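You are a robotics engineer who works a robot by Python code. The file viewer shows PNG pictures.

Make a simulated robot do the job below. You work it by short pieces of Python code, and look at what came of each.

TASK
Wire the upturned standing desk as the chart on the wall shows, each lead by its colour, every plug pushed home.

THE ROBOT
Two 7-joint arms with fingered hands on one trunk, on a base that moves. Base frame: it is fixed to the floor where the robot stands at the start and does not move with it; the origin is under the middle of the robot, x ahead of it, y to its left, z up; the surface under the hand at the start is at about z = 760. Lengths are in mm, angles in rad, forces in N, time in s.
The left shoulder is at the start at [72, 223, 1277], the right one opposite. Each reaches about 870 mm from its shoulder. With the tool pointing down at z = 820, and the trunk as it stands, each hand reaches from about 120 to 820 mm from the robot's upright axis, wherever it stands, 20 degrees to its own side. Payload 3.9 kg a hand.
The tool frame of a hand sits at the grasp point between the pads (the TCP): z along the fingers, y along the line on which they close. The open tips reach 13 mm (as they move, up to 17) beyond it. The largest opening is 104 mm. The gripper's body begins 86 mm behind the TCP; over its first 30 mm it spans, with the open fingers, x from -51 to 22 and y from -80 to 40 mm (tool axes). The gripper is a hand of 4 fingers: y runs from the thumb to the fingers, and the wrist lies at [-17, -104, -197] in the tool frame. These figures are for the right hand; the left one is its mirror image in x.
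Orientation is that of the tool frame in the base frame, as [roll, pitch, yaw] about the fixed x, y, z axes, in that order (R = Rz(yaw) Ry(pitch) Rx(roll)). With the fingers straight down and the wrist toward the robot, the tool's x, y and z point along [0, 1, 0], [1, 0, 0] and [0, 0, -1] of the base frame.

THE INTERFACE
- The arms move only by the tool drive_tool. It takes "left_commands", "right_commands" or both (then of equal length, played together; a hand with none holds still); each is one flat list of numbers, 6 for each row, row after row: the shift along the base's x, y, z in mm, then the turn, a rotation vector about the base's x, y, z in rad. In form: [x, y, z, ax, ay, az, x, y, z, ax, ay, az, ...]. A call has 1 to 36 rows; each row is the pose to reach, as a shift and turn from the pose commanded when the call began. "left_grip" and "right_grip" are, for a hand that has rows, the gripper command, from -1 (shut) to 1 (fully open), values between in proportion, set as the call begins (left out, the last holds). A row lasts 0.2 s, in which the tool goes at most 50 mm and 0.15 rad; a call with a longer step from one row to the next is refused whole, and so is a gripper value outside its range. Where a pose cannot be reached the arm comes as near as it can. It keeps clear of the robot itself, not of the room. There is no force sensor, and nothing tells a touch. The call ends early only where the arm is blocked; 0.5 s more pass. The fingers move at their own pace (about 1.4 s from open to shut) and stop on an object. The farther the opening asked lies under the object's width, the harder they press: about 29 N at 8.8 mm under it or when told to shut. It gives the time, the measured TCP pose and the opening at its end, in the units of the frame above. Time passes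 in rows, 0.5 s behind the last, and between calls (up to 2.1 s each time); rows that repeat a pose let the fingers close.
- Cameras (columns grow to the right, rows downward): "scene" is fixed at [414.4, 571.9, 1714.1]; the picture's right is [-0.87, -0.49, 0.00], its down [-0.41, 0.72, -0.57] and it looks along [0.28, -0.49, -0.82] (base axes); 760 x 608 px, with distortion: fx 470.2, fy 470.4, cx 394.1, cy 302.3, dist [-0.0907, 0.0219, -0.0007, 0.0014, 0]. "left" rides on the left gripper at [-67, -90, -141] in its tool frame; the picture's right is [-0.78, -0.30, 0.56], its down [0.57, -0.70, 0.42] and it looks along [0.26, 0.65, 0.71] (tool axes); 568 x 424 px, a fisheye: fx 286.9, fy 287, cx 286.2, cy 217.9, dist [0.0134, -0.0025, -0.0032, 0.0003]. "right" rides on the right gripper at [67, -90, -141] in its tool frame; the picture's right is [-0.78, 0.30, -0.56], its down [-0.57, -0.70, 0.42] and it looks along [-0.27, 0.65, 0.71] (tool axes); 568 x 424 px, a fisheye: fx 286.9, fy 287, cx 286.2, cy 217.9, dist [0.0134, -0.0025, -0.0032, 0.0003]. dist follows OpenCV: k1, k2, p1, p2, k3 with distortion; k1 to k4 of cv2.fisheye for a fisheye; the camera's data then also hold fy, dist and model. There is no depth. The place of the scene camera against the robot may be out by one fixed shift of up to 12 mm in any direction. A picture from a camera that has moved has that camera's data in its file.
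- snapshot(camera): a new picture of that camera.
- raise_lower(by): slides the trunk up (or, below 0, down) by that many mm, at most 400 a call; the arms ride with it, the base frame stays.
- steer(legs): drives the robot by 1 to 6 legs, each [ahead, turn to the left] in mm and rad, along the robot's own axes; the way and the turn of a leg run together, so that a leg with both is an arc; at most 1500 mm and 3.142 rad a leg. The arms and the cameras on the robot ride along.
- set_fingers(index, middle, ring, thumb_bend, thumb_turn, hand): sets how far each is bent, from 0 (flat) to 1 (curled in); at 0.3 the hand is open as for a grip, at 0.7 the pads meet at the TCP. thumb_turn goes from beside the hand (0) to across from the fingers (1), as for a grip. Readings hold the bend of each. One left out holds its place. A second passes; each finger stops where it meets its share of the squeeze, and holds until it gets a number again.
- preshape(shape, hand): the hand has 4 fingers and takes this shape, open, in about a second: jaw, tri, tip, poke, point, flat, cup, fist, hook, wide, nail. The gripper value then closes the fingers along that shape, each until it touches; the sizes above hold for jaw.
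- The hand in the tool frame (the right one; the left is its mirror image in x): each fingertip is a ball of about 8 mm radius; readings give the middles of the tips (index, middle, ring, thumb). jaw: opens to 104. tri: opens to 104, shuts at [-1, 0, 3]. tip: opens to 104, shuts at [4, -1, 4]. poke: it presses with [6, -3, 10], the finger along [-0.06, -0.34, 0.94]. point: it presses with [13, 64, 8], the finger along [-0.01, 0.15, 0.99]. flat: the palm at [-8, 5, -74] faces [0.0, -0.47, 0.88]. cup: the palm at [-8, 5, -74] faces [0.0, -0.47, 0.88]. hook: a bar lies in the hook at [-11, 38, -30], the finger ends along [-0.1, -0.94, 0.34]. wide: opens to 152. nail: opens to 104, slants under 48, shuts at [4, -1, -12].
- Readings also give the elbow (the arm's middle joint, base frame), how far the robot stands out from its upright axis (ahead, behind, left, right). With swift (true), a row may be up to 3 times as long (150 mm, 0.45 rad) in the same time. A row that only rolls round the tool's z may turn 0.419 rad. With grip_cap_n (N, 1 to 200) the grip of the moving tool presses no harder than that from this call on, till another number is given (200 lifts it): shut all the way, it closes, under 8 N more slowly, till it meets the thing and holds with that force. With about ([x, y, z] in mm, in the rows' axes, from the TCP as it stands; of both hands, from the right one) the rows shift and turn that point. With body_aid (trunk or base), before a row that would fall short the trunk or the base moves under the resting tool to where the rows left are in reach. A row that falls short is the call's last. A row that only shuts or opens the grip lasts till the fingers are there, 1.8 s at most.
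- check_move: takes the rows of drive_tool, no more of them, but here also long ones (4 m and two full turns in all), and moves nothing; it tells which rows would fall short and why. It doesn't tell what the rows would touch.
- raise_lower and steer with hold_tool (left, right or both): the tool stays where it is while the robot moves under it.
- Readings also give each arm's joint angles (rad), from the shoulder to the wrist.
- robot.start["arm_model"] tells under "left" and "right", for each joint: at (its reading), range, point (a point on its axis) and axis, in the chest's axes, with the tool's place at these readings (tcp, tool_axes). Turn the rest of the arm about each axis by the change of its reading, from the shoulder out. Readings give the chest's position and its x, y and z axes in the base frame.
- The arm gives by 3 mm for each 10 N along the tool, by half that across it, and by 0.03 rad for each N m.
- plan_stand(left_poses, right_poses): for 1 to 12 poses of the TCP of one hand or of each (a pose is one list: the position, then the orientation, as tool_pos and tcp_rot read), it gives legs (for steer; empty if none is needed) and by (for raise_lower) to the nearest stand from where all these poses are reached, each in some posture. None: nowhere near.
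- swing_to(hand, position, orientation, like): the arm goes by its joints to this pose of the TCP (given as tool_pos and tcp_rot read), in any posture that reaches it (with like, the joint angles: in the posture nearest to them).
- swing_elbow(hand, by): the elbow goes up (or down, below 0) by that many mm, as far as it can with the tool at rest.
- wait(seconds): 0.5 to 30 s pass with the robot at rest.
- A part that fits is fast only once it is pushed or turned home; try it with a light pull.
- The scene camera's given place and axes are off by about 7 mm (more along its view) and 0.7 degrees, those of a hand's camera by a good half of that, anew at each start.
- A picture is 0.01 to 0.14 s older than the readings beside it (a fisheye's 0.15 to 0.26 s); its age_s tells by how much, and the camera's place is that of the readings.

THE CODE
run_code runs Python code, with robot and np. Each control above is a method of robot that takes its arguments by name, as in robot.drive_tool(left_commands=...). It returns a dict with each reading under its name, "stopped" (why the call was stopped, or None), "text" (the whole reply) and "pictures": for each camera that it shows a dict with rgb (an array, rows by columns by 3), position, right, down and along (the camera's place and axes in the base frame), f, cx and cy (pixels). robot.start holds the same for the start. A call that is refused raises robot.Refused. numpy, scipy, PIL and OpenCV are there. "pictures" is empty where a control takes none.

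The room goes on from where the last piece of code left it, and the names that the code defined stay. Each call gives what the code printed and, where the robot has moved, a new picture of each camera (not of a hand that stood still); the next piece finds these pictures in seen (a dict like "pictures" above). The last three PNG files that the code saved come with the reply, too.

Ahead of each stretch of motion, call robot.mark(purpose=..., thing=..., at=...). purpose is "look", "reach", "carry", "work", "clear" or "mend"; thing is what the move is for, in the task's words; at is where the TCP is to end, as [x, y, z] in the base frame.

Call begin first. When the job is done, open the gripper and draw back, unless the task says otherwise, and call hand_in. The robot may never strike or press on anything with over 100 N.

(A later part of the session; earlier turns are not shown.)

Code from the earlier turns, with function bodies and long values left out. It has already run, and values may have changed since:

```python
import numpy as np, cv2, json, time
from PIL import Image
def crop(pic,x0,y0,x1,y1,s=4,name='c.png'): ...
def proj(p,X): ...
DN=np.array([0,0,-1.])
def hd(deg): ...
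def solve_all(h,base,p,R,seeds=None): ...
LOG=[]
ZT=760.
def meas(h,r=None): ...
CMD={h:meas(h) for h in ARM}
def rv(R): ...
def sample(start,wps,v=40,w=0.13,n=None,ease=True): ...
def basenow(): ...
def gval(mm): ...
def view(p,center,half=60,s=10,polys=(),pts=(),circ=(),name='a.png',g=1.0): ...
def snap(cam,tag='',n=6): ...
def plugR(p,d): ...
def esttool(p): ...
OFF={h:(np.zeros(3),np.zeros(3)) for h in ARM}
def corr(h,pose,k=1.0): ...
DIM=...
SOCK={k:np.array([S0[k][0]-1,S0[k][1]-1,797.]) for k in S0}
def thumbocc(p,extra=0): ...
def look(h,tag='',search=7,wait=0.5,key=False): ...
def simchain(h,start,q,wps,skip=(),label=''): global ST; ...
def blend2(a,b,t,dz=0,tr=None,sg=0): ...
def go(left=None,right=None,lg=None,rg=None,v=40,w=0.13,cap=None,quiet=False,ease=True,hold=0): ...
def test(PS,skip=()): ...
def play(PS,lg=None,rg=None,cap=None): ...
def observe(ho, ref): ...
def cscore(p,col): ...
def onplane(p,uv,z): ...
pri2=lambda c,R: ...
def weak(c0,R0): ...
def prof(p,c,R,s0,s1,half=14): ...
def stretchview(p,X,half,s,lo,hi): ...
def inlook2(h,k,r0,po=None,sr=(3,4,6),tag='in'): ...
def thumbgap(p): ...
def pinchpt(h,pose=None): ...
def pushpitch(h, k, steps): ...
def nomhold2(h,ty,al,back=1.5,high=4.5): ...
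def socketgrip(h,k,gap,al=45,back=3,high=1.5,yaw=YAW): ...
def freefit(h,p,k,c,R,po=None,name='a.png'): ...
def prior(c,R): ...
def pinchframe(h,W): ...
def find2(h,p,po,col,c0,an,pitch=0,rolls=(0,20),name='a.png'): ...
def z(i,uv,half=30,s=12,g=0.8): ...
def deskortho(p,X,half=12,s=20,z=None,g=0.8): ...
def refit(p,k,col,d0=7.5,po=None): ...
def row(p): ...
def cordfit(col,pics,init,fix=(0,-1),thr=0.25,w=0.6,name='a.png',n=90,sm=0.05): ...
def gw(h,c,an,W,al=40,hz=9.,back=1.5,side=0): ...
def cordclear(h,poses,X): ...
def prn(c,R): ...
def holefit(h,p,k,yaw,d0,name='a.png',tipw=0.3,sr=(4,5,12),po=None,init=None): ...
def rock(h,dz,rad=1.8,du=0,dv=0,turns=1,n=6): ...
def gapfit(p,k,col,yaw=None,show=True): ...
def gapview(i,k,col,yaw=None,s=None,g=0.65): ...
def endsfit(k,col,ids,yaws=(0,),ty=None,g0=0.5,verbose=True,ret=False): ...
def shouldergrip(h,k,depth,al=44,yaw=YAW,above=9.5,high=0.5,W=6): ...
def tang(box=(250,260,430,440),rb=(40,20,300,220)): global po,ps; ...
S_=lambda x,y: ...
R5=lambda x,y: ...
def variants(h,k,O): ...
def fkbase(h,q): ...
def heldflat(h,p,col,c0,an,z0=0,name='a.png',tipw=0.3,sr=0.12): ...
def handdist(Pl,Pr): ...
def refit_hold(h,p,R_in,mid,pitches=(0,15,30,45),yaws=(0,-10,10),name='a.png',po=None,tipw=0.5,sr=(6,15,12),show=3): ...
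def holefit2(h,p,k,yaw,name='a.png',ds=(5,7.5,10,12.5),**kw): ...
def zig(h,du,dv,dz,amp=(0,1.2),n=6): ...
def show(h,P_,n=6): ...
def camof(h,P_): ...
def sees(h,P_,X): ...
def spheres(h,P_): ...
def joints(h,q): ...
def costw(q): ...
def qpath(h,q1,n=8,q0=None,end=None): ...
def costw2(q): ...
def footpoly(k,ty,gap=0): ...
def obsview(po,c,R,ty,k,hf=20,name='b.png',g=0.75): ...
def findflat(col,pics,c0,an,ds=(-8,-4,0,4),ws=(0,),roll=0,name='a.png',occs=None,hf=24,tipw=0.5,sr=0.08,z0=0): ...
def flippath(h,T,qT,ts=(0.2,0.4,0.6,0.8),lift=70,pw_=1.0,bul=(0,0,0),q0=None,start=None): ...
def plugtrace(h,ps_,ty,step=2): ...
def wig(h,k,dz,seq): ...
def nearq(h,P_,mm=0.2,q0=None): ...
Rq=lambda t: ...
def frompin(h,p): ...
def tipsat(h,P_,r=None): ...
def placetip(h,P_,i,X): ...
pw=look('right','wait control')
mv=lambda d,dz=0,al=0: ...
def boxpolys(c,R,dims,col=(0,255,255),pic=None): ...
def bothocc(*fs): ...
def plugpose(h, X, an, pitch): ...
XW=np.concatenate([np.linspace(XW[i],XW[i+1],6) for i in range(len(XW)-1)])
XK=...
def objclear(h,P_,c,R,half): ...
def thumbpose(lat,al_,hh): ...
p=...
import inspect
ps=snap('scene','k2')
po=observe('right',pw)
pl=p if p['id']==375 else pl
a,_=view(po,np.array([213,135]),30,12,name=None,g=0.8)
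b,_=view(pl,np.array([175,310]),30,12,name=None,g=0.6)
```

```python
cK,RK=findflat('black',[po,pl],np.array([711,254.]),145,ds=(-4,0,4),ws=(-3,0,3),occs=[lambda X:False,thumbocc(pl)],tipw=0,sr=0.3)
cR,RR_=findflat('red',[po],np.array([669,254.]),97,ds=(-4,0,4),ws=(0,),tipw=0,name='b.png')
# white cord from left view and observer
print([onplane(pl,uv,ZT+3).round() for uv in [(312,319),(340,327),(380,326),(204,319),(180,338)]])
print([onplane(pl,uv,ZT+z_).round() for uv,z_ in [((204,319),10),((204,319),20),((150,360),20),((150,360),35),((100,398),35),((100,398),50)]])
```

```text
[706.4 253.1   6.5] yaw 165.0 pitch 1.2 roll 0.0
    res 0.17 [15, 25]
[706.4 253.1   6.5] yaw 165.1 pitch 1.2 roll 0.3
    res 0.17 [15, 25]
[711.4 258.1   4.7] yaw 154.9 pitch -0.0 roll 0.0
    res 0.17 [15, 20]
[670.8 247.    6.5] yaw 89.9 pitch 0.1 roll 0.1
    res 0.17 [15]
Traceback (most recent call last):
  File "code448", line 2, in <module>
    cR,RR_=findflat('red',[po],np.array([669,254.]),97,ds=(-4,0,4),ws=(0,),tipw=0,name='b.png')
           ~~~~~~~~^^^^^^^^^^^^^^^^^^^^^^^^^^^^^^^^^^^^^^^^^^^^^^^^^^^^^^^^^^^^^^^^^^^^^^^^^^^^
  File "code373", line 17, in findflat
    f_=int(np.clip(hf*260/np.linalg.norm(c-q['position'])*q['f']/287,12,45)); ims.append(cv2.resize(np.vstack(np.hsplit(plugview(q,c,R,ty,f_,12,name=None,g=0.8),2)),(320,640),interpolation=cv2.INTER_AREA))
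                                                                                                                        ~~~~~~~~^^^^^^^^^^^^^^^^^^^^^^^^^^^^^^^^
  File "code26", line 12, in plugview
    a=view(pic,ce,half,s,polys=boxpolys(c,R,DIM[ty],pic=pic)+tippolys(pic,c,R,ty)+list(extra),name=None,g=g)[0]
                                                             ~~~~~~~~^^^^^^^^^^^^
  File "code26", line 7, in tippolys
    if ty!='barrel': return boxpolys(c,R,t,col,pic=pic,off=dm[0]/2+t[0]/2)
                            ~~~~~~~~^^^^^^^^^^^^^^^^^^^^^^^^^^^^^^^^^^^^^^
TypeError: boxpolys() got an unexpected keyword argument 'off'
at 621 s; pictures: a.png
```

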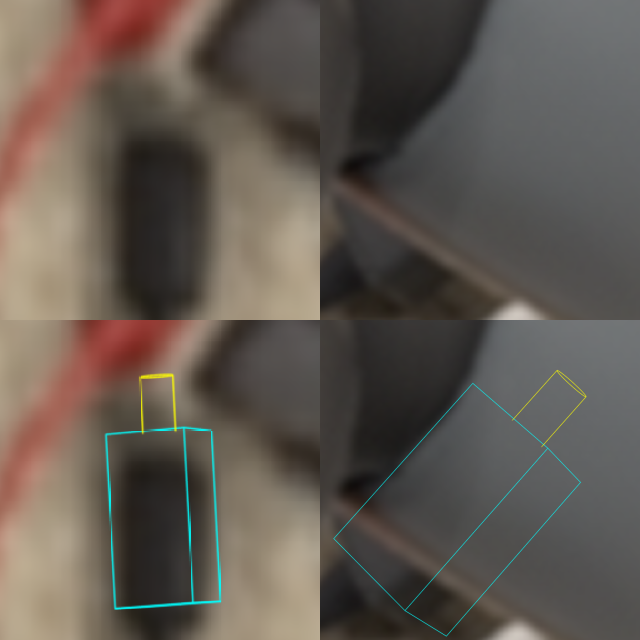

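```python
_bp0=boxpolys
def boxpolys(c,R,dims,col=(0,255,255),pic=None,off=0): return _bp0(c+R[:,0]*off,R,dims,col,pic)
print([onplane(pl,uv,ZT+3).round() for uv in [(312,319),(340,327),(380,326),(204,319),(180,338)]])
print([onplane(pl,uv,ZT+z_).round() for uv,z_ in [((204,319),10),((204,319),20),((150,360),20),((150,360),35),((100,398),35),((100,398),50)]])
print((XW[::8]-[0,0,ZT]).round().tolist())
h='left'
for an in (125,135,145,155):
    for al in (29,35):
        G=corr(h,gw(h,np.array([711,254.]),an,34,al,9.5,3.5))
        S=solve_all(h,basenow(),*G); q0=np.array(ST['left_joint angles'])
        S=sorted(S,key=lambda s:np.abs(s[1]-q0).sum())
        print(an,al,[(round(s[0],2),s[1].round(2).tolist()) for s in S[:1]], objclear(h,G,np.array([670,252,ZT+6.5]),plugR(hd(95),DN),DIM['flat']/2))
print(robot.start['arm_model']['left'].keys() if hasattr(robot.start['arm_model']['left'],'keys') else robot.start['arm_model']['left'])
```

```text
[array([690., 334., 763.]), array([689., 352., 763.]), array([681., 376., 763.]), array([717., 270., 763.]), array([735., 260., 763.])]
[array([717., 273., 770.]), array([718., 277., 780.]), array([757., 258., 780.]), array([754., 267., 795.]), array([792., 248., 795.]), array([786., 259., 810.])]
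[[600.0, 470.0, 90.0], [660.0, 392.0, 44.0], [675.0, 332.0, 19.0], [676.0, 300.0, 17.0], [709.0, 272.0, 29.0], [779.0, 257.0, 54.0], [840.0, 250.0, 80.0], [900.0, 257.0, 103.0], [919.0, 273.0, 71.0]]
125 29 [(np.float64(0.26), [0.77, 0.63, -1.04, 1.1, 1.62, -1.75, -1.55])] [(9.8, 'idxDIP'), (29.3, 'idxPIP'), (37.6, 'midPIP')]
125 35 [(np.float64(0.23), [0.86, 0.56, -1.15, 0.95, 1.67, -1.78, -1.53])] [(10.7, 'idxDIP'), (30.4, 'idxPIP'), (38.5, 'midPIP')]
135 29 [(np.float64(0.27), [0.71, 0.63, -0.9, 1.09, 1.59, -1.74, -1.44])] [(14.9, 'idxDIP'), (33.9, 'idxPIP'), (42.5, 'midPIP')]
135 35 [(np.float64(0.23), [0.79, 0.56, -0.99, 0.94, 1.63, -1.78, -1.44])] [(15.9, 'idxDIP'), (35.3, 'idxPIP'), (43.6, 'midPIP')]
145 29 [(np.float64(0.28), [0.62, 0.63, -0.75, 1.11, 1.55, -1.73, -1.34])] [(19.9, 'idxDIP'), (38.8, 'idxPIP'), (47.2, 'midPIP')]
145 35 [(np.float64(0.23), [0.71, 0.57, -0.82, 0.95, 1.57, -1.77, -1.33])] [(21.0, 'idxDIP'), (40.4, 'idxPIP'), (48.4, 'midPIP')]
155 29 [(np.float64(0.3), [0.54, 0.62, -0.6, 1.15, 1.5, -1.71, -1.22])] [(24.8, 'idxDIP'), (43.7, 'idxPIP'), (51.6, 'midPIP')]
155 35 [(np.float64(0.25), [0.63, 0.57, -0.66, 0.99, 1.53, -1.76, -1.22])] [(25.9, 'idxDIP'), (45.4, 'idxPIP'), (52.8, 'midPIP')]
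dict_keys(['at', 'range', 'point', 'axis', 'slides', 'tcp', 'tool_axes'])
at 621 s; pictures: none, as the robot has not moved
```

```python
h='left'
c0=np.array([711,254.]); an=143
G=corr(h,gw(h,c0,an,28,35,9.5,3.5,side=3))
H=(G[0]+[0,0,40],G[1])
A=(CMD[h][0]+[0,0,24],CMD[h][1]); B=blend2(CMD[h],H,0.35,28)
ps_=sample(CMD[h],[A,B,H],v=25,w=0.1)
ok=test({h:ps_}); cordclear(h,ps_[3:],XW); cordclear(h,ps_,XK)
print(tipsat(h,H).round())
```

```text
left
 clear: [('idxDIP', (24.5, 'desk', 0)), ('ringPIP', (26.2, 'desk', 0)), ('midPIP', (32.5, 'desk', 0)), ('thumbIP', (36.2, 'desk', 0)), ('idxPIP', (40.7, 'desk', 0))]
 ik: maxerr 0.0 0.000 minmargin 0.48 qend [ 1.033  0.802 -1.445  1.137  2.134 -1.524 -1.313] elbow [ 602.  385. 1167.]
  7 rows; every row is in reach
 cord clearance [('thumb', (3, 3)), ('thumbIP', (17, 3)), ('idx', (27, 0)), ('palm2', (33, 3)), ('flange', (33, 3))]
 cord clearance [('ringPIP', (17, 0)), ('idx', (20, 6)), ('thumb', (22, 0)), ('midPIP', (25, 6)), ('idxDIP', (28, 6))]
[[699. 231. 807.]
 [747. 230. 840.]
 [767. 223. 835.]
 [723. 264. 807.]]
at 621 s; pictures: scene
```

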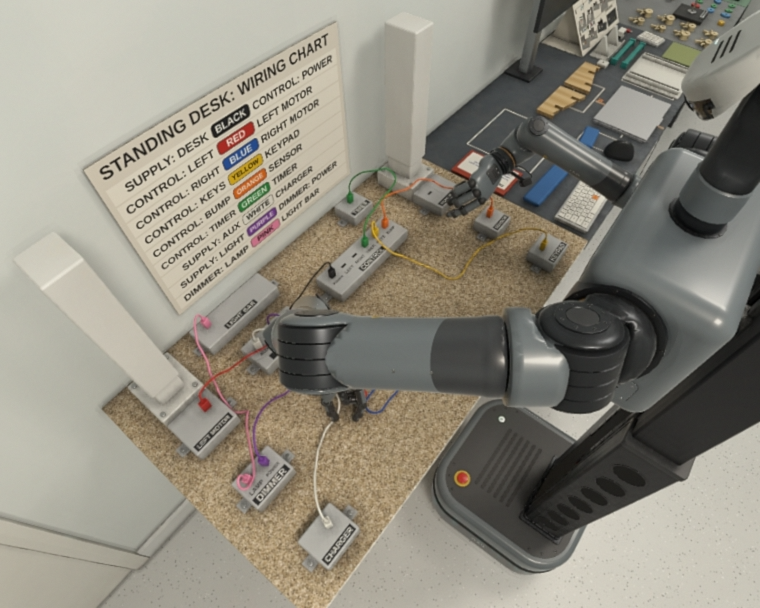

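```python
robot.mark(purpose='reach',thing='black lead, second plug',at=G[0].round().tolist())
r=play({h:ps_},lg=gval(28))
p=look(h,'K2 hover'); po=observe('right',pw)
Image.fromarray(cv2.resize(p['rgb'],None,fx=2,fy=2,interpolation=cv2.INTER_CUBIC)).save('b.png')
view(po,np.array([225,145]),50,8,name='c.png',g=0.8); print(OFF[h])
```

```text
left t 622.7 pos [715.7 245.4 808.9] err [0.1 1.  1.4] [-0.001  0.006 -0.003] open 27.3 tips [-8.9, 20.2, 4.4] [0.1, -23.1, 3.2] q [1.28, 0.75, -1.89, 1.08, 2.5, -1.4, -1.46] elbow [627.0, 356.0, 1208.0]
view 381 K2 hover n [52, 36, 64, 22, 29, 17] res 0.19 ZT 760.27 dp [-0.03   0.625 -0.738 -0.898  0.312  0.744] est-cmd [-0.203  1.364  1.318] [-3.282  5.322 -1.813] read-cmd [-0.069  0.956  0.915]
(array([-0.203,  1.364,  1.318]), array([-0.003,  0.005, -0.002]))
at 623 s; pictures: scene, left, b.png, c.png
```

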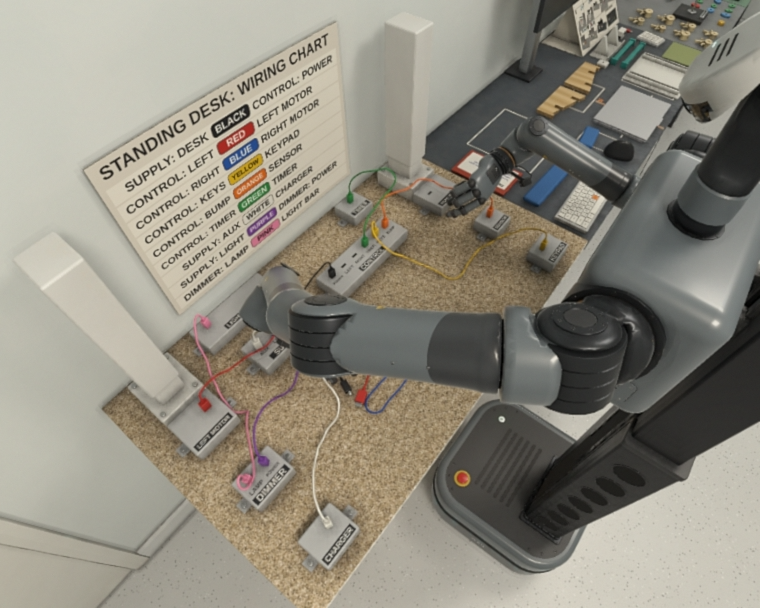

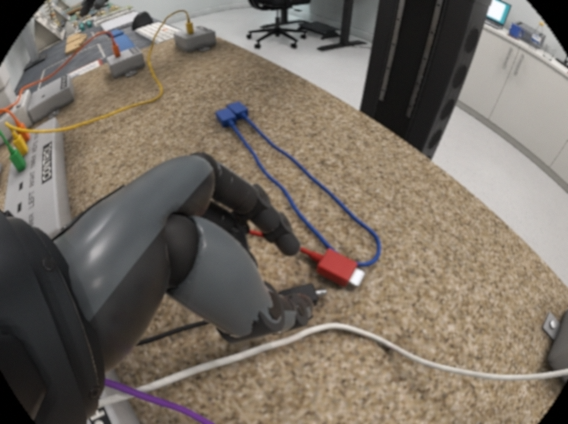

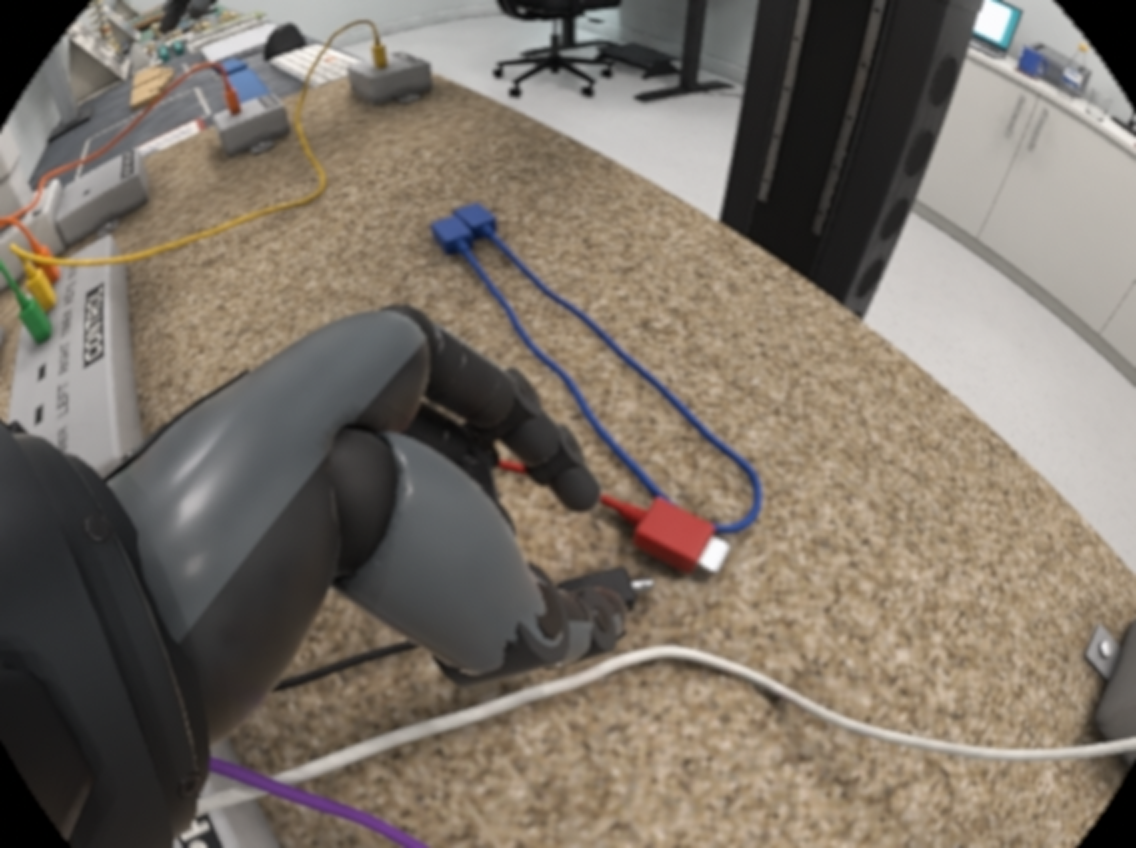

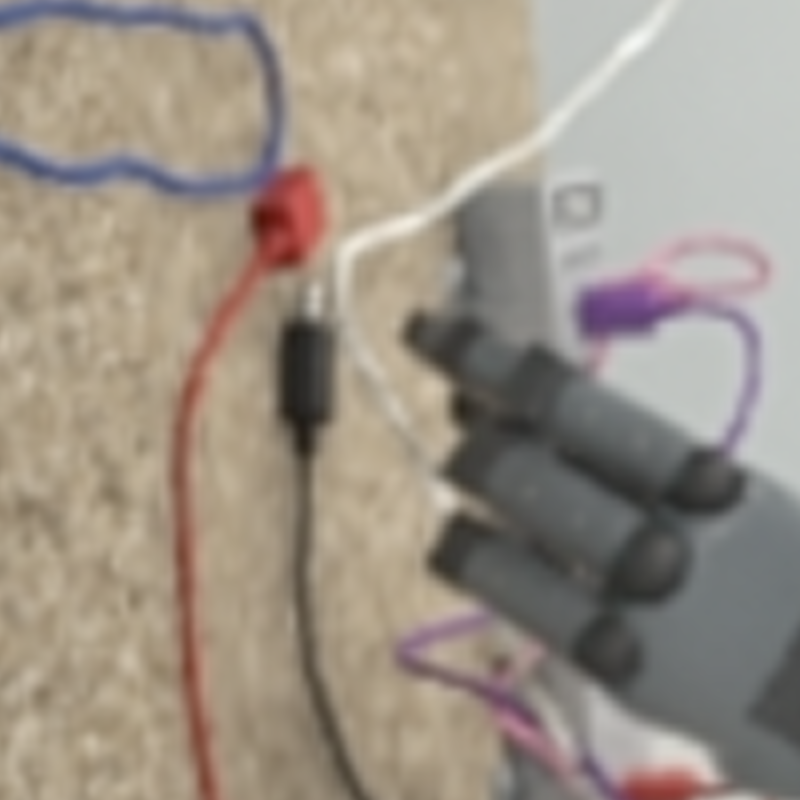

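```python
print(onplane(p,(326,291.5),ZT+6.5).round(1),onplane(p,(316,293),ZT+6.5).round(1),[onplane(p,uv,ZT+3).round(1) for uv in [(205,323),(140,343)]])
cK,RK=findflat('black',[p,po],np.array([711,254.]),140,ds=(-4,0,4),ws=(-3,0,3),occs=[thumbocc(p),lambda X:False],sr=0.3)
cR,RR_=findflat('red',[p],np.array([669,254.]),97,name='b.png')
def epi(p1,uv,p2,zs): 
    return [(z_,onplane(p1,uv,ZT+z_).round()[:2].tolist(),proj(p2,onplane(p1,uv,ZT+z_)).round().tolist()) for z_ in zs]
for uv in [(335,326),(300,336),(250,352),(200,368)]: print(uv,epi(p,uv,po,(2,10,20,30,40)))
```

```text
[688.  263.9 766.8] [694.4 259.2 766.8] [array([772.4, 218.9, 763.3]), array([824.1, 198.9, 763.3])]
[707.7 251.9   6.8] yaw 150.3 pitch 0.9 roll -0.7
    res 0.23 [43, 19]
[707.7 252.    6.8] yaw 150.3 pitch 0.8 roll -0.7
    res 0.23 [43, 19]
[707.7 251.9   6.8] yaw 150.3 pitch 0.9 roll -0.6
    res 0.23 [43, 19]
[666.  255.6   6.6] yaw 103.5 pitch 0.2 roll -0.5
    res 0.26 [92]
[666.  255.6   6.6] yaw 103.5 pitch 0.2 roll -0.5
    res 0.27 [92]
[668.  247.4   6.7] yaw 104.2 pitch 0.4 roll 0.9
    res 0.09 [49]
(335, 326) [(2, [702.0, 287.0], [215.0, 134.0]), (10, [705.0, 288.0], [218.0, 135.0]), (20, [708.0, 288.0], [223.0, 136.0]), (30, [712.0, 289.0], [228.0, 137.0]), (40, [715.0, 290.0], [232.0, 138.0])]
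(300, 336) [(2, [726.0, 274.0], [215.0, 146.0]), (10, [728.0, 275.0], [218.0, 146.0]), (20, [730.0, 276.0], [223.0, 147.0]), (30, [732.0, 278.0], [228.0, 147.0]), (40, [735.0, 279.0], [232.0, 147.0])]
(250, 352) [(2, [761.0, 258.0], [215.0, 163.0]), (10, [762.0, 260.0], [219.0, 163.0]), (20, [762.0, 262.0], [224.0, 162.0]), (30, [763.0, 264.0], [228.0, 162.0]), (40, [763.0, 266.0], [233.0, 161.0])]
(200, 368) [(2, [797.0, 243.0], [216.0, 181.0]), (10, [796.0, 246.0], [220.0, 180.0]), (20, [795.0, 248.0], [224.0, 178.0]), (30, [794.0, 251.0], [229.0, 177.0]), (40, [792.0, 254.0], [234.0, 176.0])]
at 623 s; pictures: a.png, b.png
```

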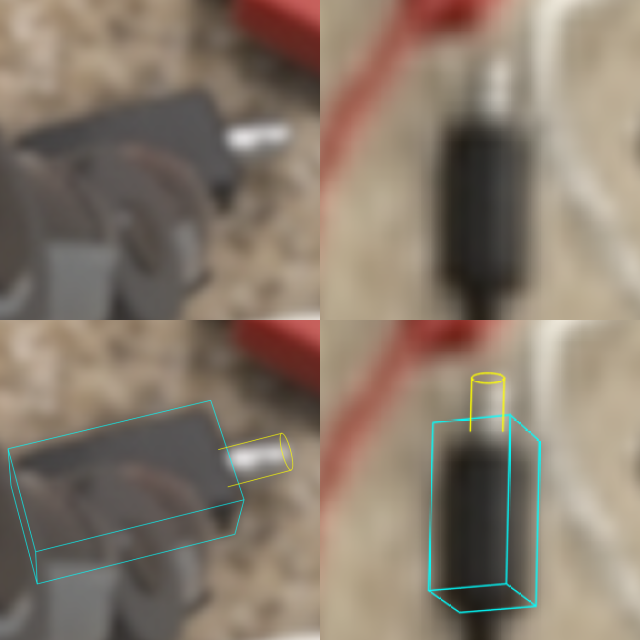

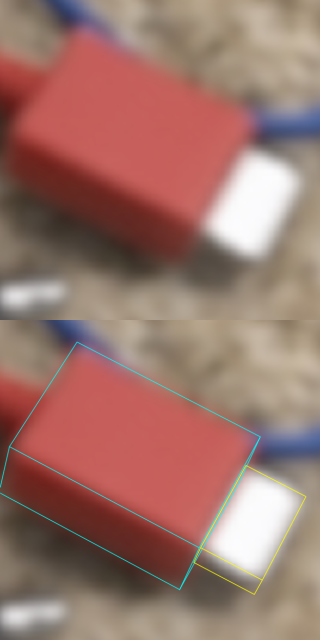

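```python
an=150; c0=cK[:2].copy()
G=corr(h,gw(h,c0,an,27,35,9.3,3.5,side=0.5))
M=(G[0]+[0,0,16]+2*hd(an+90),G[1])
ps_=sample(CMD[h],[M,G],v=14,w=0.08)
print(tipsat(h,G).round(1)); print(objclear(h,G,cR,RR_,DIM['flat']/2))
if test({h:ps_}):
    r=play({h:ps_})
    q=snap('left','down',n=2); view(q,np.array([295,275]),70,6,name='a.png',g=0.8)
```

```text
[[699.  229.2 768.2]
 [748.3 234.4 801.5]
 [768.2 230.9 796.8]
 [721.  267.6 768.4]]
[(29.1, 'idxDIP'), (49.5, 'idxPIP'), (54.8, 'midPIP')]
left
 clear: [('ringPIP', (7.6, 'desk', 2)), ('idxDIP', (11.1, 'desk', 2)), ('midPIP', (16.1, 'desk', 2)), ('thumbIP', (20.5, 'desk', 2)), ('idxPIP', (26.3, 'desk', 2))]
 ik: maxerr 0.0 0.000 minmargin 0.46 qend [ 1.03   0.751 -1.545  1.011  2.242 -1.417 -1.337] elbow [ 604.  373. 1154.]
  3 rows; every row is in reach
left t 624.1 pos [715.2 245.3 771. ] err [0.2 0.2 2.2] [ 0.004 -0.002 -0.004] open 27.2 tips [-8.9, 20.2, 4.4] [-0.3, -23.4, 3.0] q [1.15, 0.71, -1.79, 0.96, 2.46, -1.36, -1.42] elbow [617.0, 355.0, 1172.0]
at 624 s; pictures: scene, left, a.png
```

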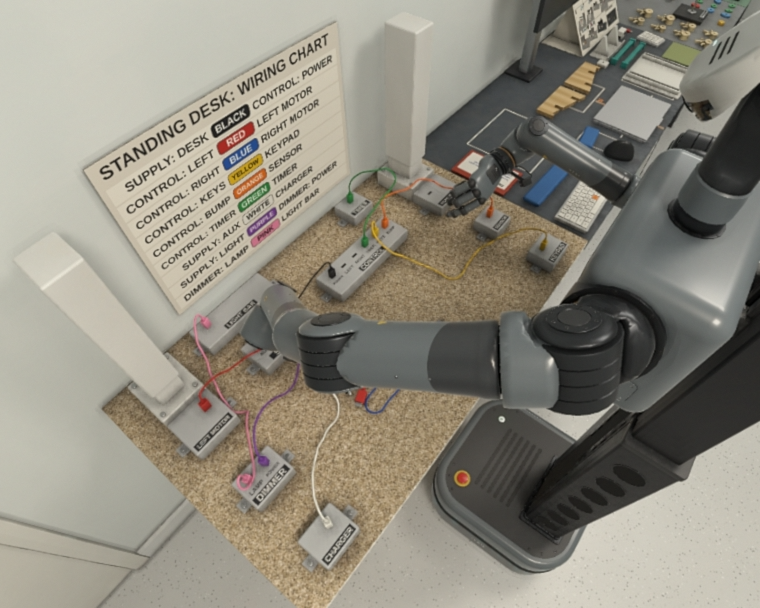

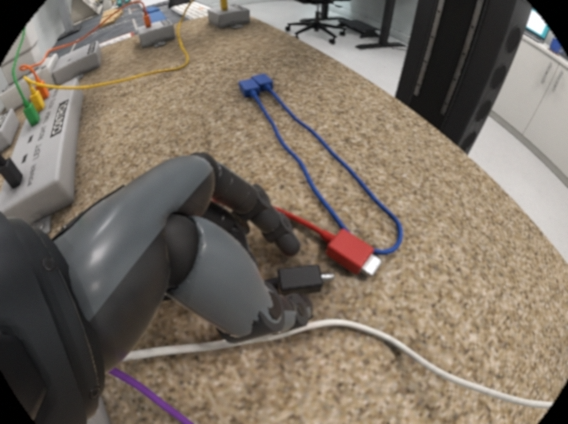

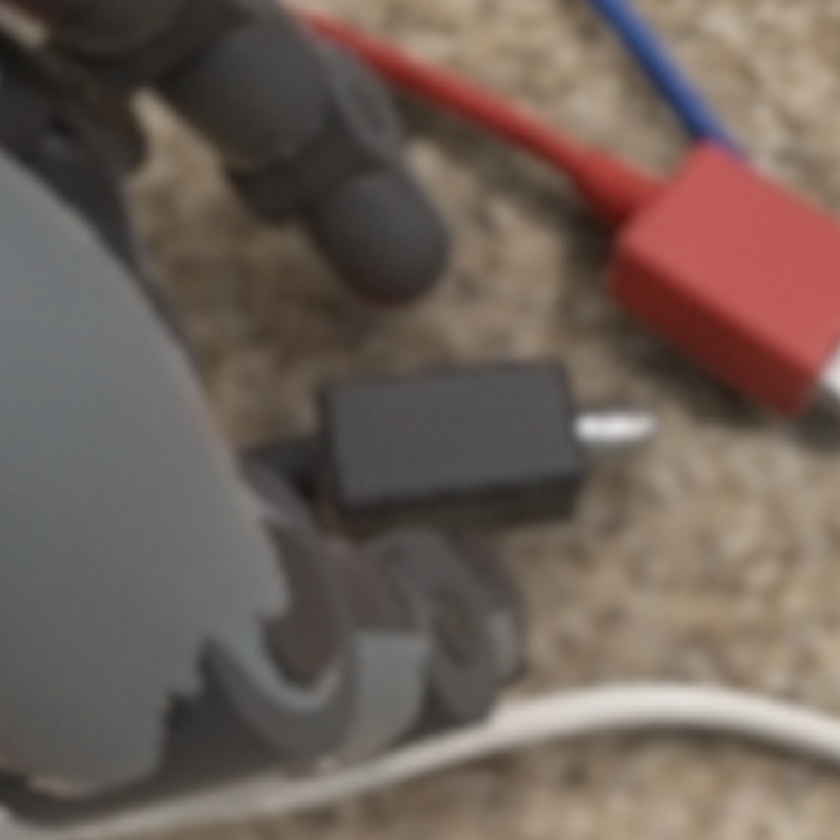

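```python
p=look(h,'K2 down',wait=0)
cK,RK=findflat('black',[p],cK[:2],148,ds=(-2,0,2),ws=(0,),occs=[thumbocc(p)],sr=0.2)
t,Rt=esttool(p); T=t+np.array(p['r'][h+'_fingertips'])@Rt.T
print('tips in plug',((T[0]-cK)@RK).round(1),((T[3]-cK)@RK).round(1),'h',(T[[0,3],2]-ZT).round(1))
an=np.degrees(np.arctan2(RK[1,0],RK[0,0])); G=corr(h,gw(h,cK[:2],an,15,35,9.0,3.5)); print(G[0]-CMD[h][0],np.degrees(rv(G[1]@CMD[h][1].T)))
```

```text
view 384 K2 down n [57, 50, 53, 16, 105, 21] res 0.20 ZT 760.26 dp [ 0.248  0.669  1.873 -1.361  2.04   1.272] est-cmd [-0.042  0.984  4.465] [ 2.23   1.023 -0.567] read-cmd [0.23  0.233 2.172]
[707.9 252.1   7.3] yaw 150.3 pitch -1.1 roll -3.9
    res 0.18 [93]
[707.9 252.1   7.3] yaw 150.3 pitch -1.1 roll -3.9
    res 0.18 [93]
[707.9 252.1   7.3] yaw 150.3 pitch -1.1 roll -3.9
    res 0.18 [93]
tips in plug [ -3.2 -23.1  -6.6] [-3.1 21.3 -4.3] h [12.4 13.1]
[ 0.593  1.389 -3.499] [ 1.919 -0.823  5.102]
at 624 s; pictures: a.png
```

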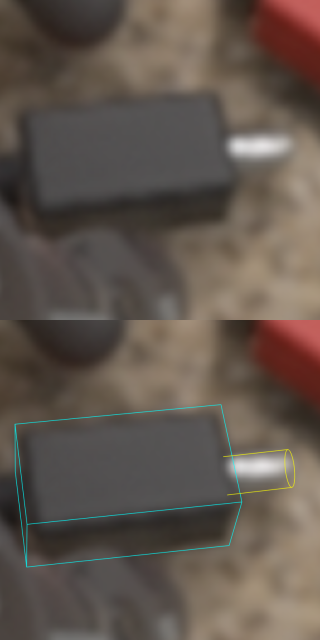

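```python
G=(G[0]+[0,0,0.6],G[1])
robot.mark(purpose='reach',thing='black lead, second plug',at=G[0].round().tolist())
r=go(left=[G],lg=-1,cap=16,hold=1)
p=look(h,'K2 held'); cK,RK=heldflat(h,p,'black',cK,an)
```

```text
left t 625.0 pos [715.6 245.2 771.5] err [ 0.  -1.3  5.6] [-0.01   0.004  0.001] open 8.7 tips [-8.5, 13.5, 4.8] [-1.0, -15.6, 3.4] q [1.15, 0.75, -1.79, 1.0, 2.47, -1.3, -1.35] elbow [617.0, 367.0, 1177.0]
view 385 K2 held n [62, 48, 59, 105, 19, 21] res 0.18 ZT 760.27 dp [ 0.396 -0.427  0.271 -3.473  0.225 -0.959] est-cmd [0.055 0.233 5.118] [-5.454  3.738  0.597] read-cmd [0.237 1.644 4.371]
[707.7 250.5   7.4] yaw 149.2 pitch -1.4 roll -4.7
0.14115850725923362 [58]
in hand [-5.068 -1.352  7.816] tips in plug frame [ -2.895 -11.687  -4.491] [-3.923 14.834 -2.546]
pinch in plug frame [-3.409  1.573 -3.518]
at 625 s; pictures: scene, left, a.png
```

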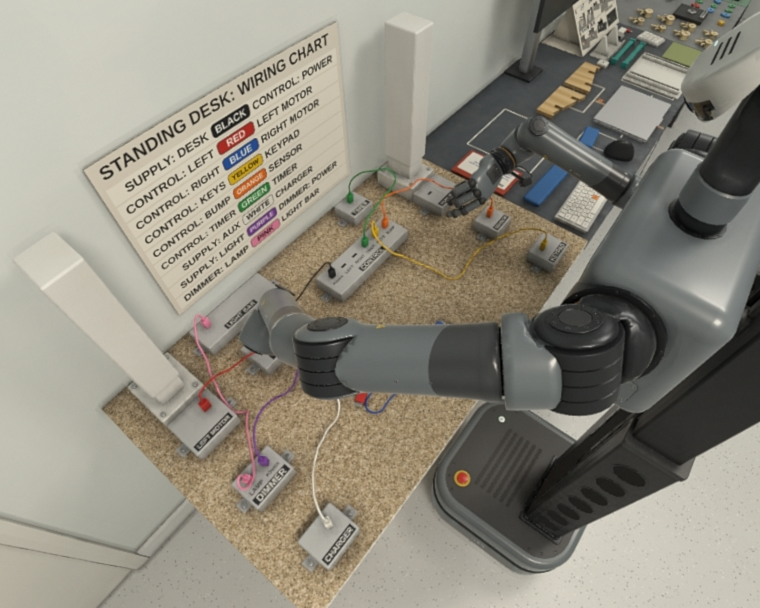

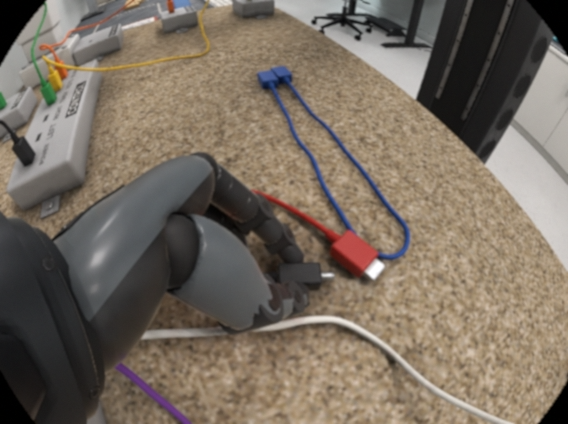

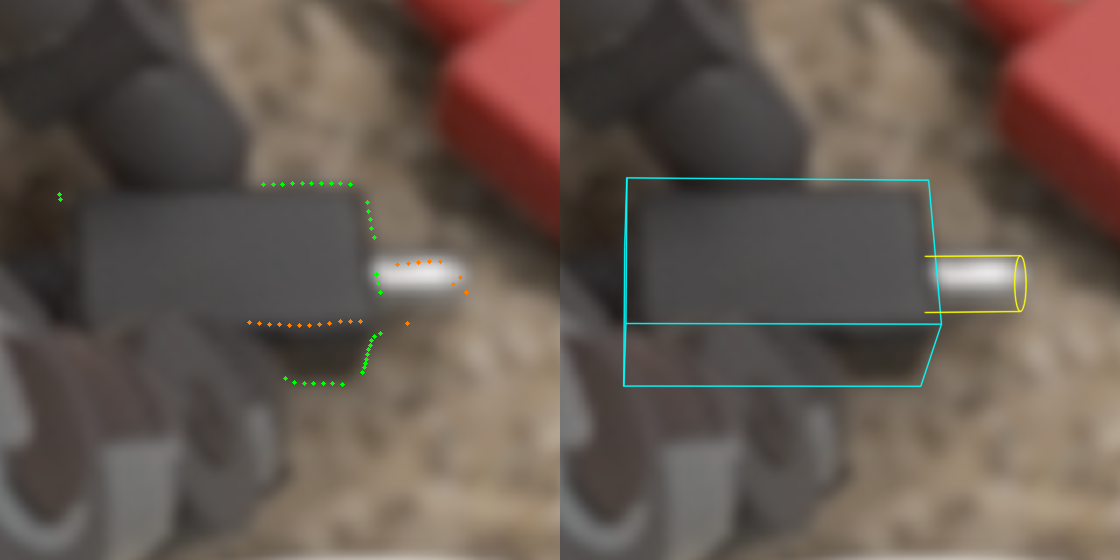

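```python
po=observe('right',pw)
sp=spheres(h,esttool(p))
a,_=view(po,np.array([222,152]),36,10,name=None,g=0.7)
b,_=view(po,np.array([222,152]),36,10,name=None,g=0.7,circ=[(X,r_,(0,255,255)) for nm,X,r_ in sp if 'IP' in nm])
Image.fromarray(np.hstack([a,b])).save('a.png')
print([(nm,(X-[0,0,ZT]).round(1).tolist()) for nm,X,r_ in sp])
print(ST['left_fingertips'],[k for k in ST if 'left' in k], ST.get('left_finger bends'))
```

```text
[('palm', [782.0, 235.4, 87.3]), ('palm2', [803.5, 263.1, 112.3]), ('flange', [825.9, 276.2, 134.9]), ('wrist', [857.3, 297.2, 175.9]), ('thumbbase', [761.9, 277.6, 82.0]), ('thumbIP', [737.1, 274.3, 35.7]), ('idxPIP', [714.0, 199.9, 37.2]), ('idxDIP', [706.7, 218.5, 20.4]), ('ringPIP', [754.5, 209.8, 19.1]), ('midPIP', [735.0, 212.6, 27.5]), ('ringK', [778.9, 199.3, 51.9]), ('idxK', [738.7, 203.1, 76.1]), ('cam', [760.9, 315.7, 187.8])]
[[-8.6, 10.4, 4.0], [11.1, -2.5, -49.4], [29.5, -6.9, -57.1], [0.2, -14.6, 1.6]] ['left_tool_pos', 'left_tcp_rot', 'left_opening', 'left_shape', 'left_bend', 'left_fingertips', 'left_joint angles', 'left_elbow', 'trunk travel left (down, up)'] None
at 625 s; pictures: a.png
```

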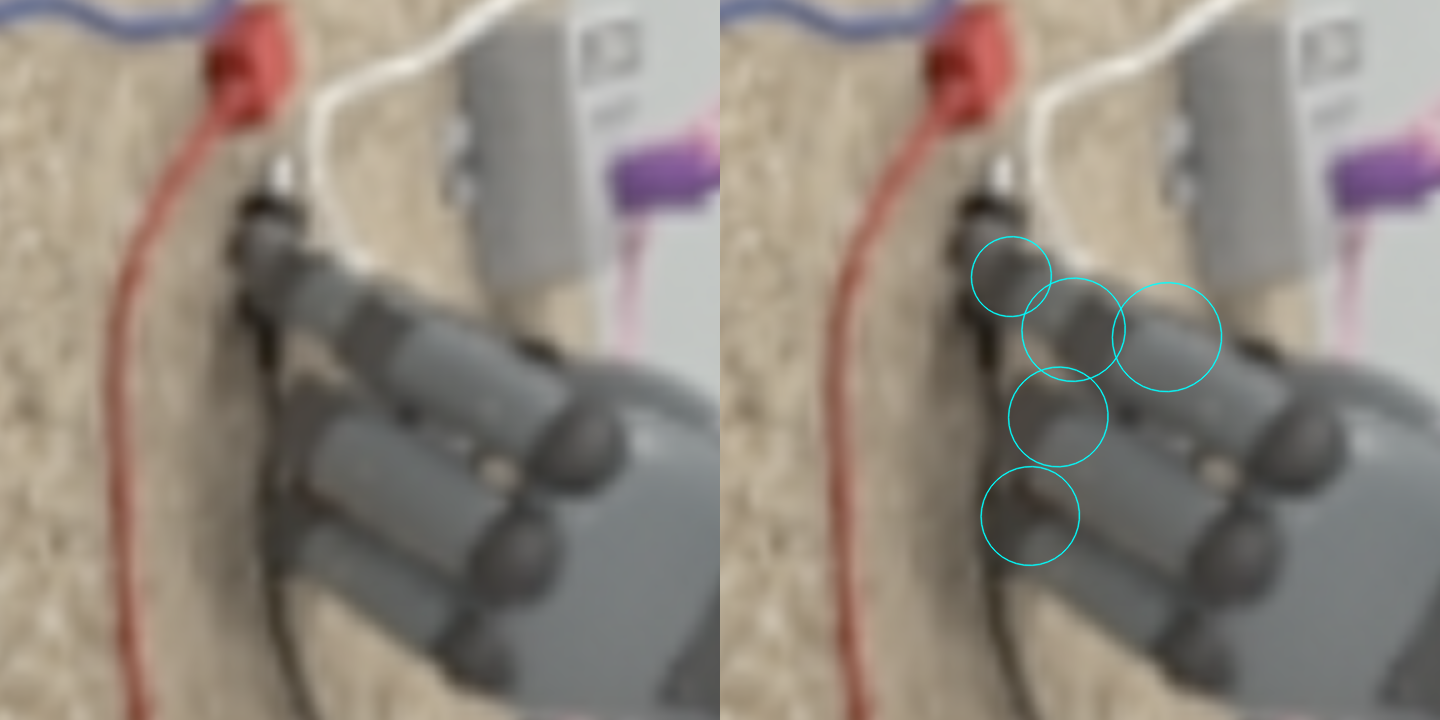

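```python
print({k:SOCK[k].round().tolist() for k in SOCK})
a,_=view(LOG[380],np.array([235,215]),70,8,name=None,g=0.8)
Image.fromarray(a).save('a.png')
# scene pictures in which the left arm hid little
for q in LOG[-60:]:
    if q['cam']=='scene': print(q['id'],q['tag'],np.round(q['r']['left_tool_pos']))
print((XK[::8]-[0,0,ZT]).round().tolist())
```

```text
{'c_power': [888.0, 33.0, 796.0], 'c_left': [883.0, -9.0, 796.0], 'c_right': [877.0, -50.0, 796.0], 'c_timer': [872.0, -92.0, 796.0], 'c_keys': [866.0, -133.0, 796.0], 'c_bump': [861.0, -175.0, 796.0], 's_aux': [921.0, 280.0, 796.0], 's_light': [915.0, 236.0, 796.0], 's_desk': [909.0, 191.0, 796.0], 'lightbar': [1059.0, 297.0, 796.0], 'lmotor': [923.0, 451.0, 796.0], 'd_lamp': [751.0, 521.0, 797.0], 'd_power': [745.0, 478.0, 796.0], 'timer': [993.0, -208.0, 796.0], 'rmotor': [817.0, -351.0, 796.0], 'charger': [578.0, 507.0, 796.0], 'keypad': [469.0, -316.0, 796.0], 'sensor': [636.0, -352.0, 796.0]}
331 s [ 795. -113.  830.]
334 raised [ 796. -114.  899.]
346 s [634. 286. 803.]
354 s [624. 282. 771.]
373 s [825.  32. 838.]
377 s [671. 310. 772.]
378 k2 [671. 310. 772.]
[[888.0, 33.0, 64.0], [877.0, 33.0, 85.0], [868.0, 53.0, 94.0], [858.0, 77.0, 94.0], [845.0, 93.0, 92.0], [830.0, 103.0, 90.0], [815.0, 109.0, 90.0], [799.0, 115.0, 91.0], [781.0, 126.0, 85.0], [758.0, 147.0, 65.0], [726.0, 191.0, 34.0], [682.0, 282.0, 8.0]]
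at 625 s; pictures: a.png
```

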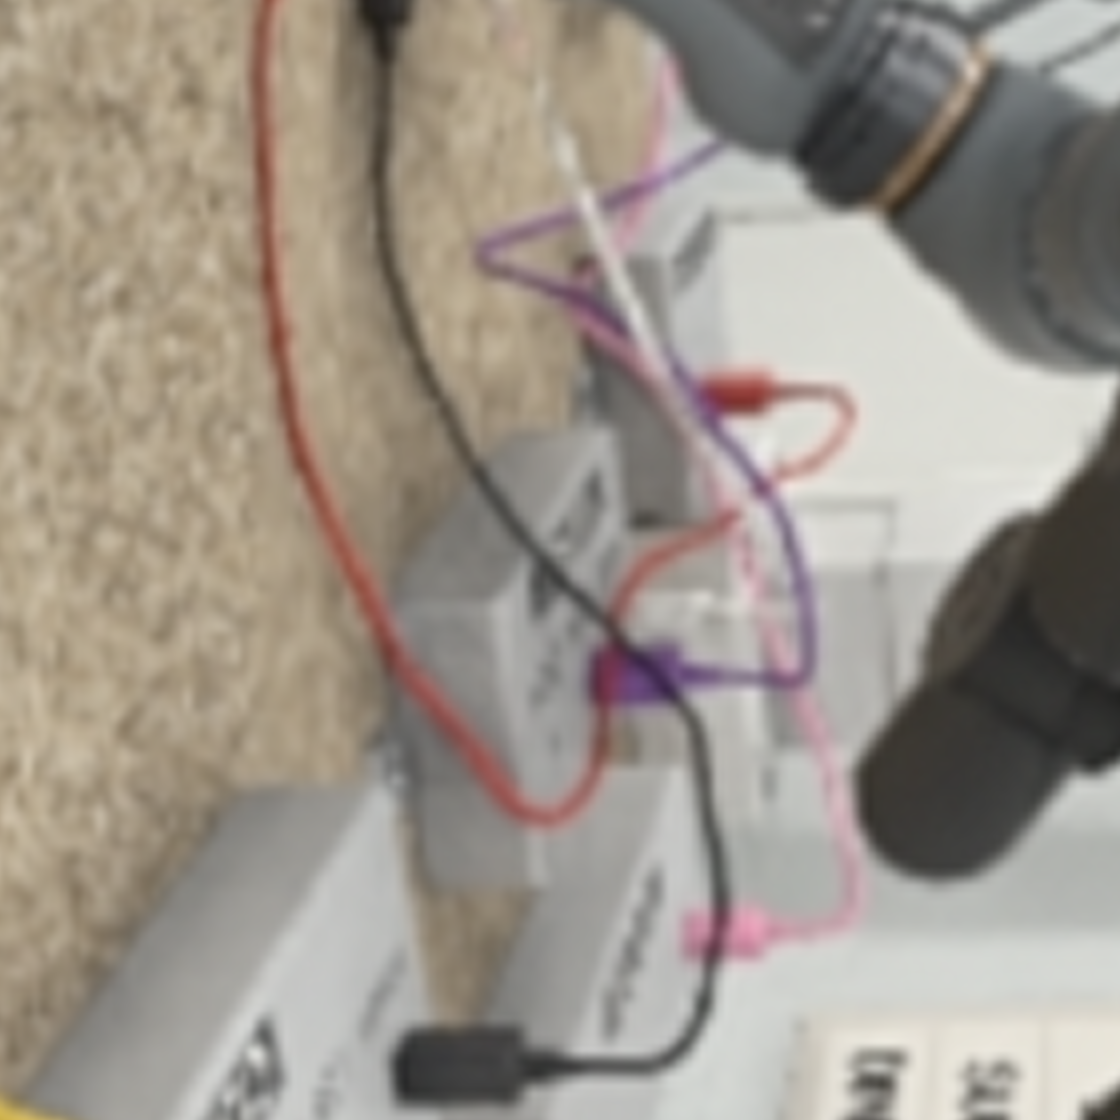

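```python
ims=[]
for i in (334,377):
    a,_=view(LOG[i],SOCK['s_light']+[-20,0,0],60,6,name=None,g=0.9,pts=[(SOCK['s_desk'],(0,255,0))]); ims.append(a)
Image.fromarray(np.hstack(ims)).save('a.png')
a,_=view(LOG[380],SOCK['s_desk'],35,12,name='b.png',g=0.9,pts=[(SOCK['s_desk'],(0,255,0)),(SOCK['s_light'],(0,255,0)),(SOCK['s_aux'],(0,255,0))])
ims=[]
for q in LOG[355:378]:
    if q['cam']=='left':
        uv=proj(q,SOCK['s_desk']); print(q['id'],q['tag'],uv.round())
```

```text
355 pre power [376. 516.]
357 over power [362. 522.]
359 K1 enter [354. 524.]
361 K1 push [352. 524.]
363 K1 push2 [350. 524.]
365 K1 push3 [344. 524.]
367 K1 push4 [345. 524.]
369 K1 push5 [337. 527.]
371 after power [342. 507.]
374 hover K2 [ 30. 496.]
375 at K2 [  5. 464.]
at 625 s; pictures: a.png, b.png
```

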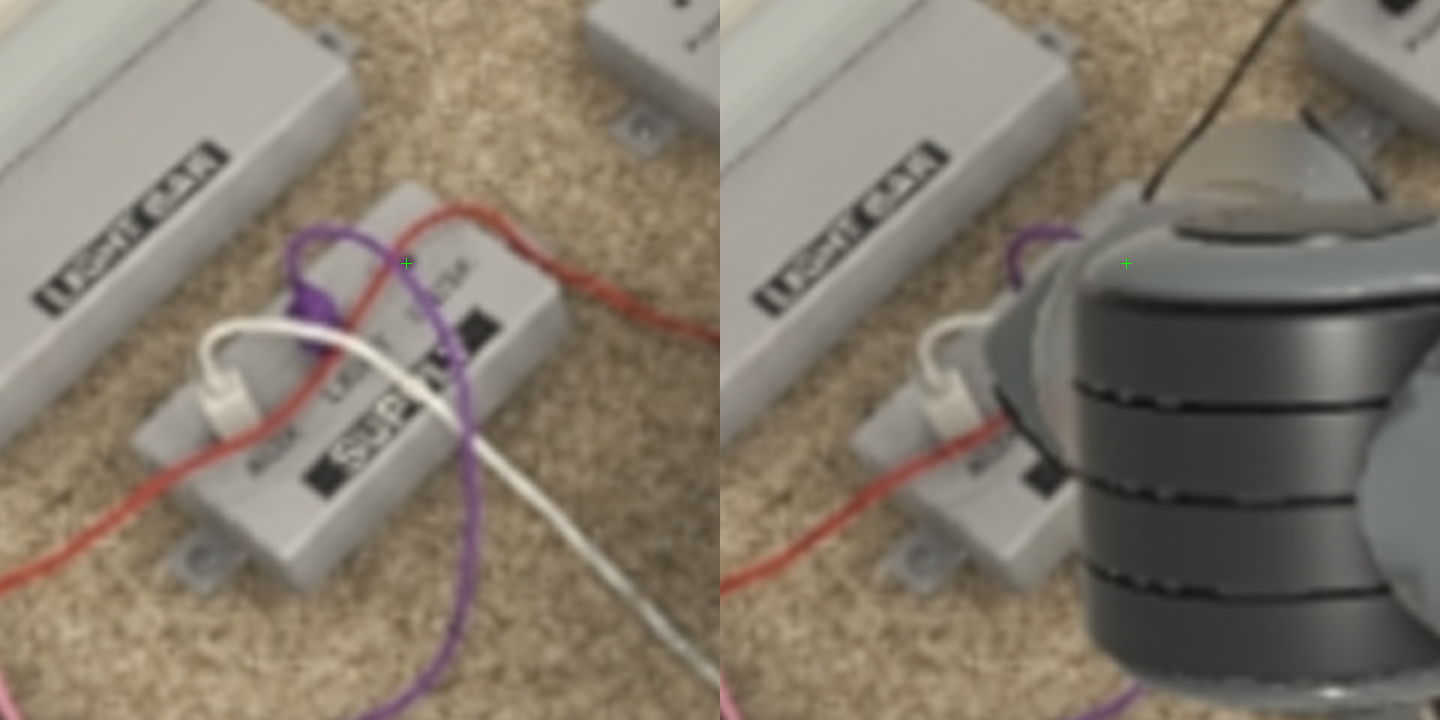

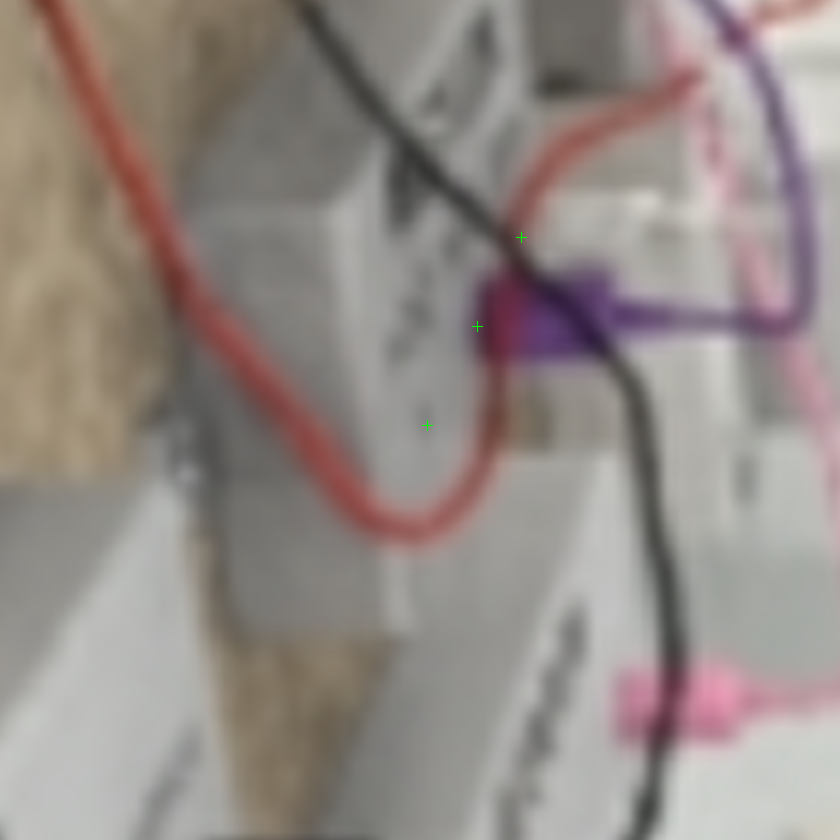

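```python
k='s_desk'
# purple and red cords from the scene and observer views
XP=cordfit('purple',[LOG[334],LOG[380]],np.array([[915,236,64],[915,236,95],[900,228,112],[860,228,95],[820,250,55],[795,300,20],[790,350,5]])+[0,0,ZT],fix=(0,),name='a.png')
XR=cordfit('red',[LOG[334],LOG[380]],np.array([[915,330,55],[910,280,45],[905,236,44],[912,190,46],[908,155,35],[870,135,8],[800,130,3],[720,160,3]])+[0,0,ZT],fix=(),name='b.png') if False else None
def tri_curve(p1,uv,p2,col,zs):
    out=[]
    for z_ in zs:
        X=onplane(p1,uv,ZT+z_); q=proj(p2,X); out.append((cv2.getRectSubPix(cscore(p2,col).astype(np.float32),(1,1),(float(q[0]),float(q[1])))[0,0],z_,X))
    s,z_,X=max(out,key=lambda t:t[0]); return round(float(s),2),(X-[0,0,ZT]).round(1)
c_=np.round(proj(LOG[334],SOCK['s_light']+[-20,0,0])).astype(int)-60
for uv in [(300,385),(345,328),(375,285),(400,245),(430,217),(465,208),(500,228),(550,268),(650,315)]:
    print(uv,tri_curve(LOG[334],np.array(uv)/6+c_-0.42,LOG[380],'red',np.arange(2,70,1.)))
```

```text
length 287
[[915.0, 236.0, 64.0], [916.0, 233.0, 88.0], [911.0, 226.0, 100.0], [899.0, 220.0, 103.0], [883.0, 220.0, 103.0], [865.0, 225.0, 100.0], [848.0, 233.0, 92.0], [836.0, 244.0, 80.0], [825.0, 255.0, 65.0], [816.0, 268.0, 48.0], [808.0, 296.0, 38.0], [805.0, 363.0, 47.0]]
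(300, 385) (0.06, array([907.2, 257.2,  42. ]))
(345, 328) (0.54, array([928. , 215.2,   5. ]))
(375, 285) (0.54, array([924.4, 197.2,  15. ]))
(400, 245) (0.45, array([922.2, 181. ,  24. ]))
(430, 217) (0.33, array([915. , 168.4,  33. ]))
(465, 208) (0.46, array([906.1, 157.6,  32. ]))
(500, 228) (0.55, array([891.2, 156. ,  27. ]))
(550, 268) (0.52, array([869.2, 155.9,  15. ]))
(650, 315) (0.32, array([827.2, 149.4,   5. ]))
at 625 s; pictures: a.png
```

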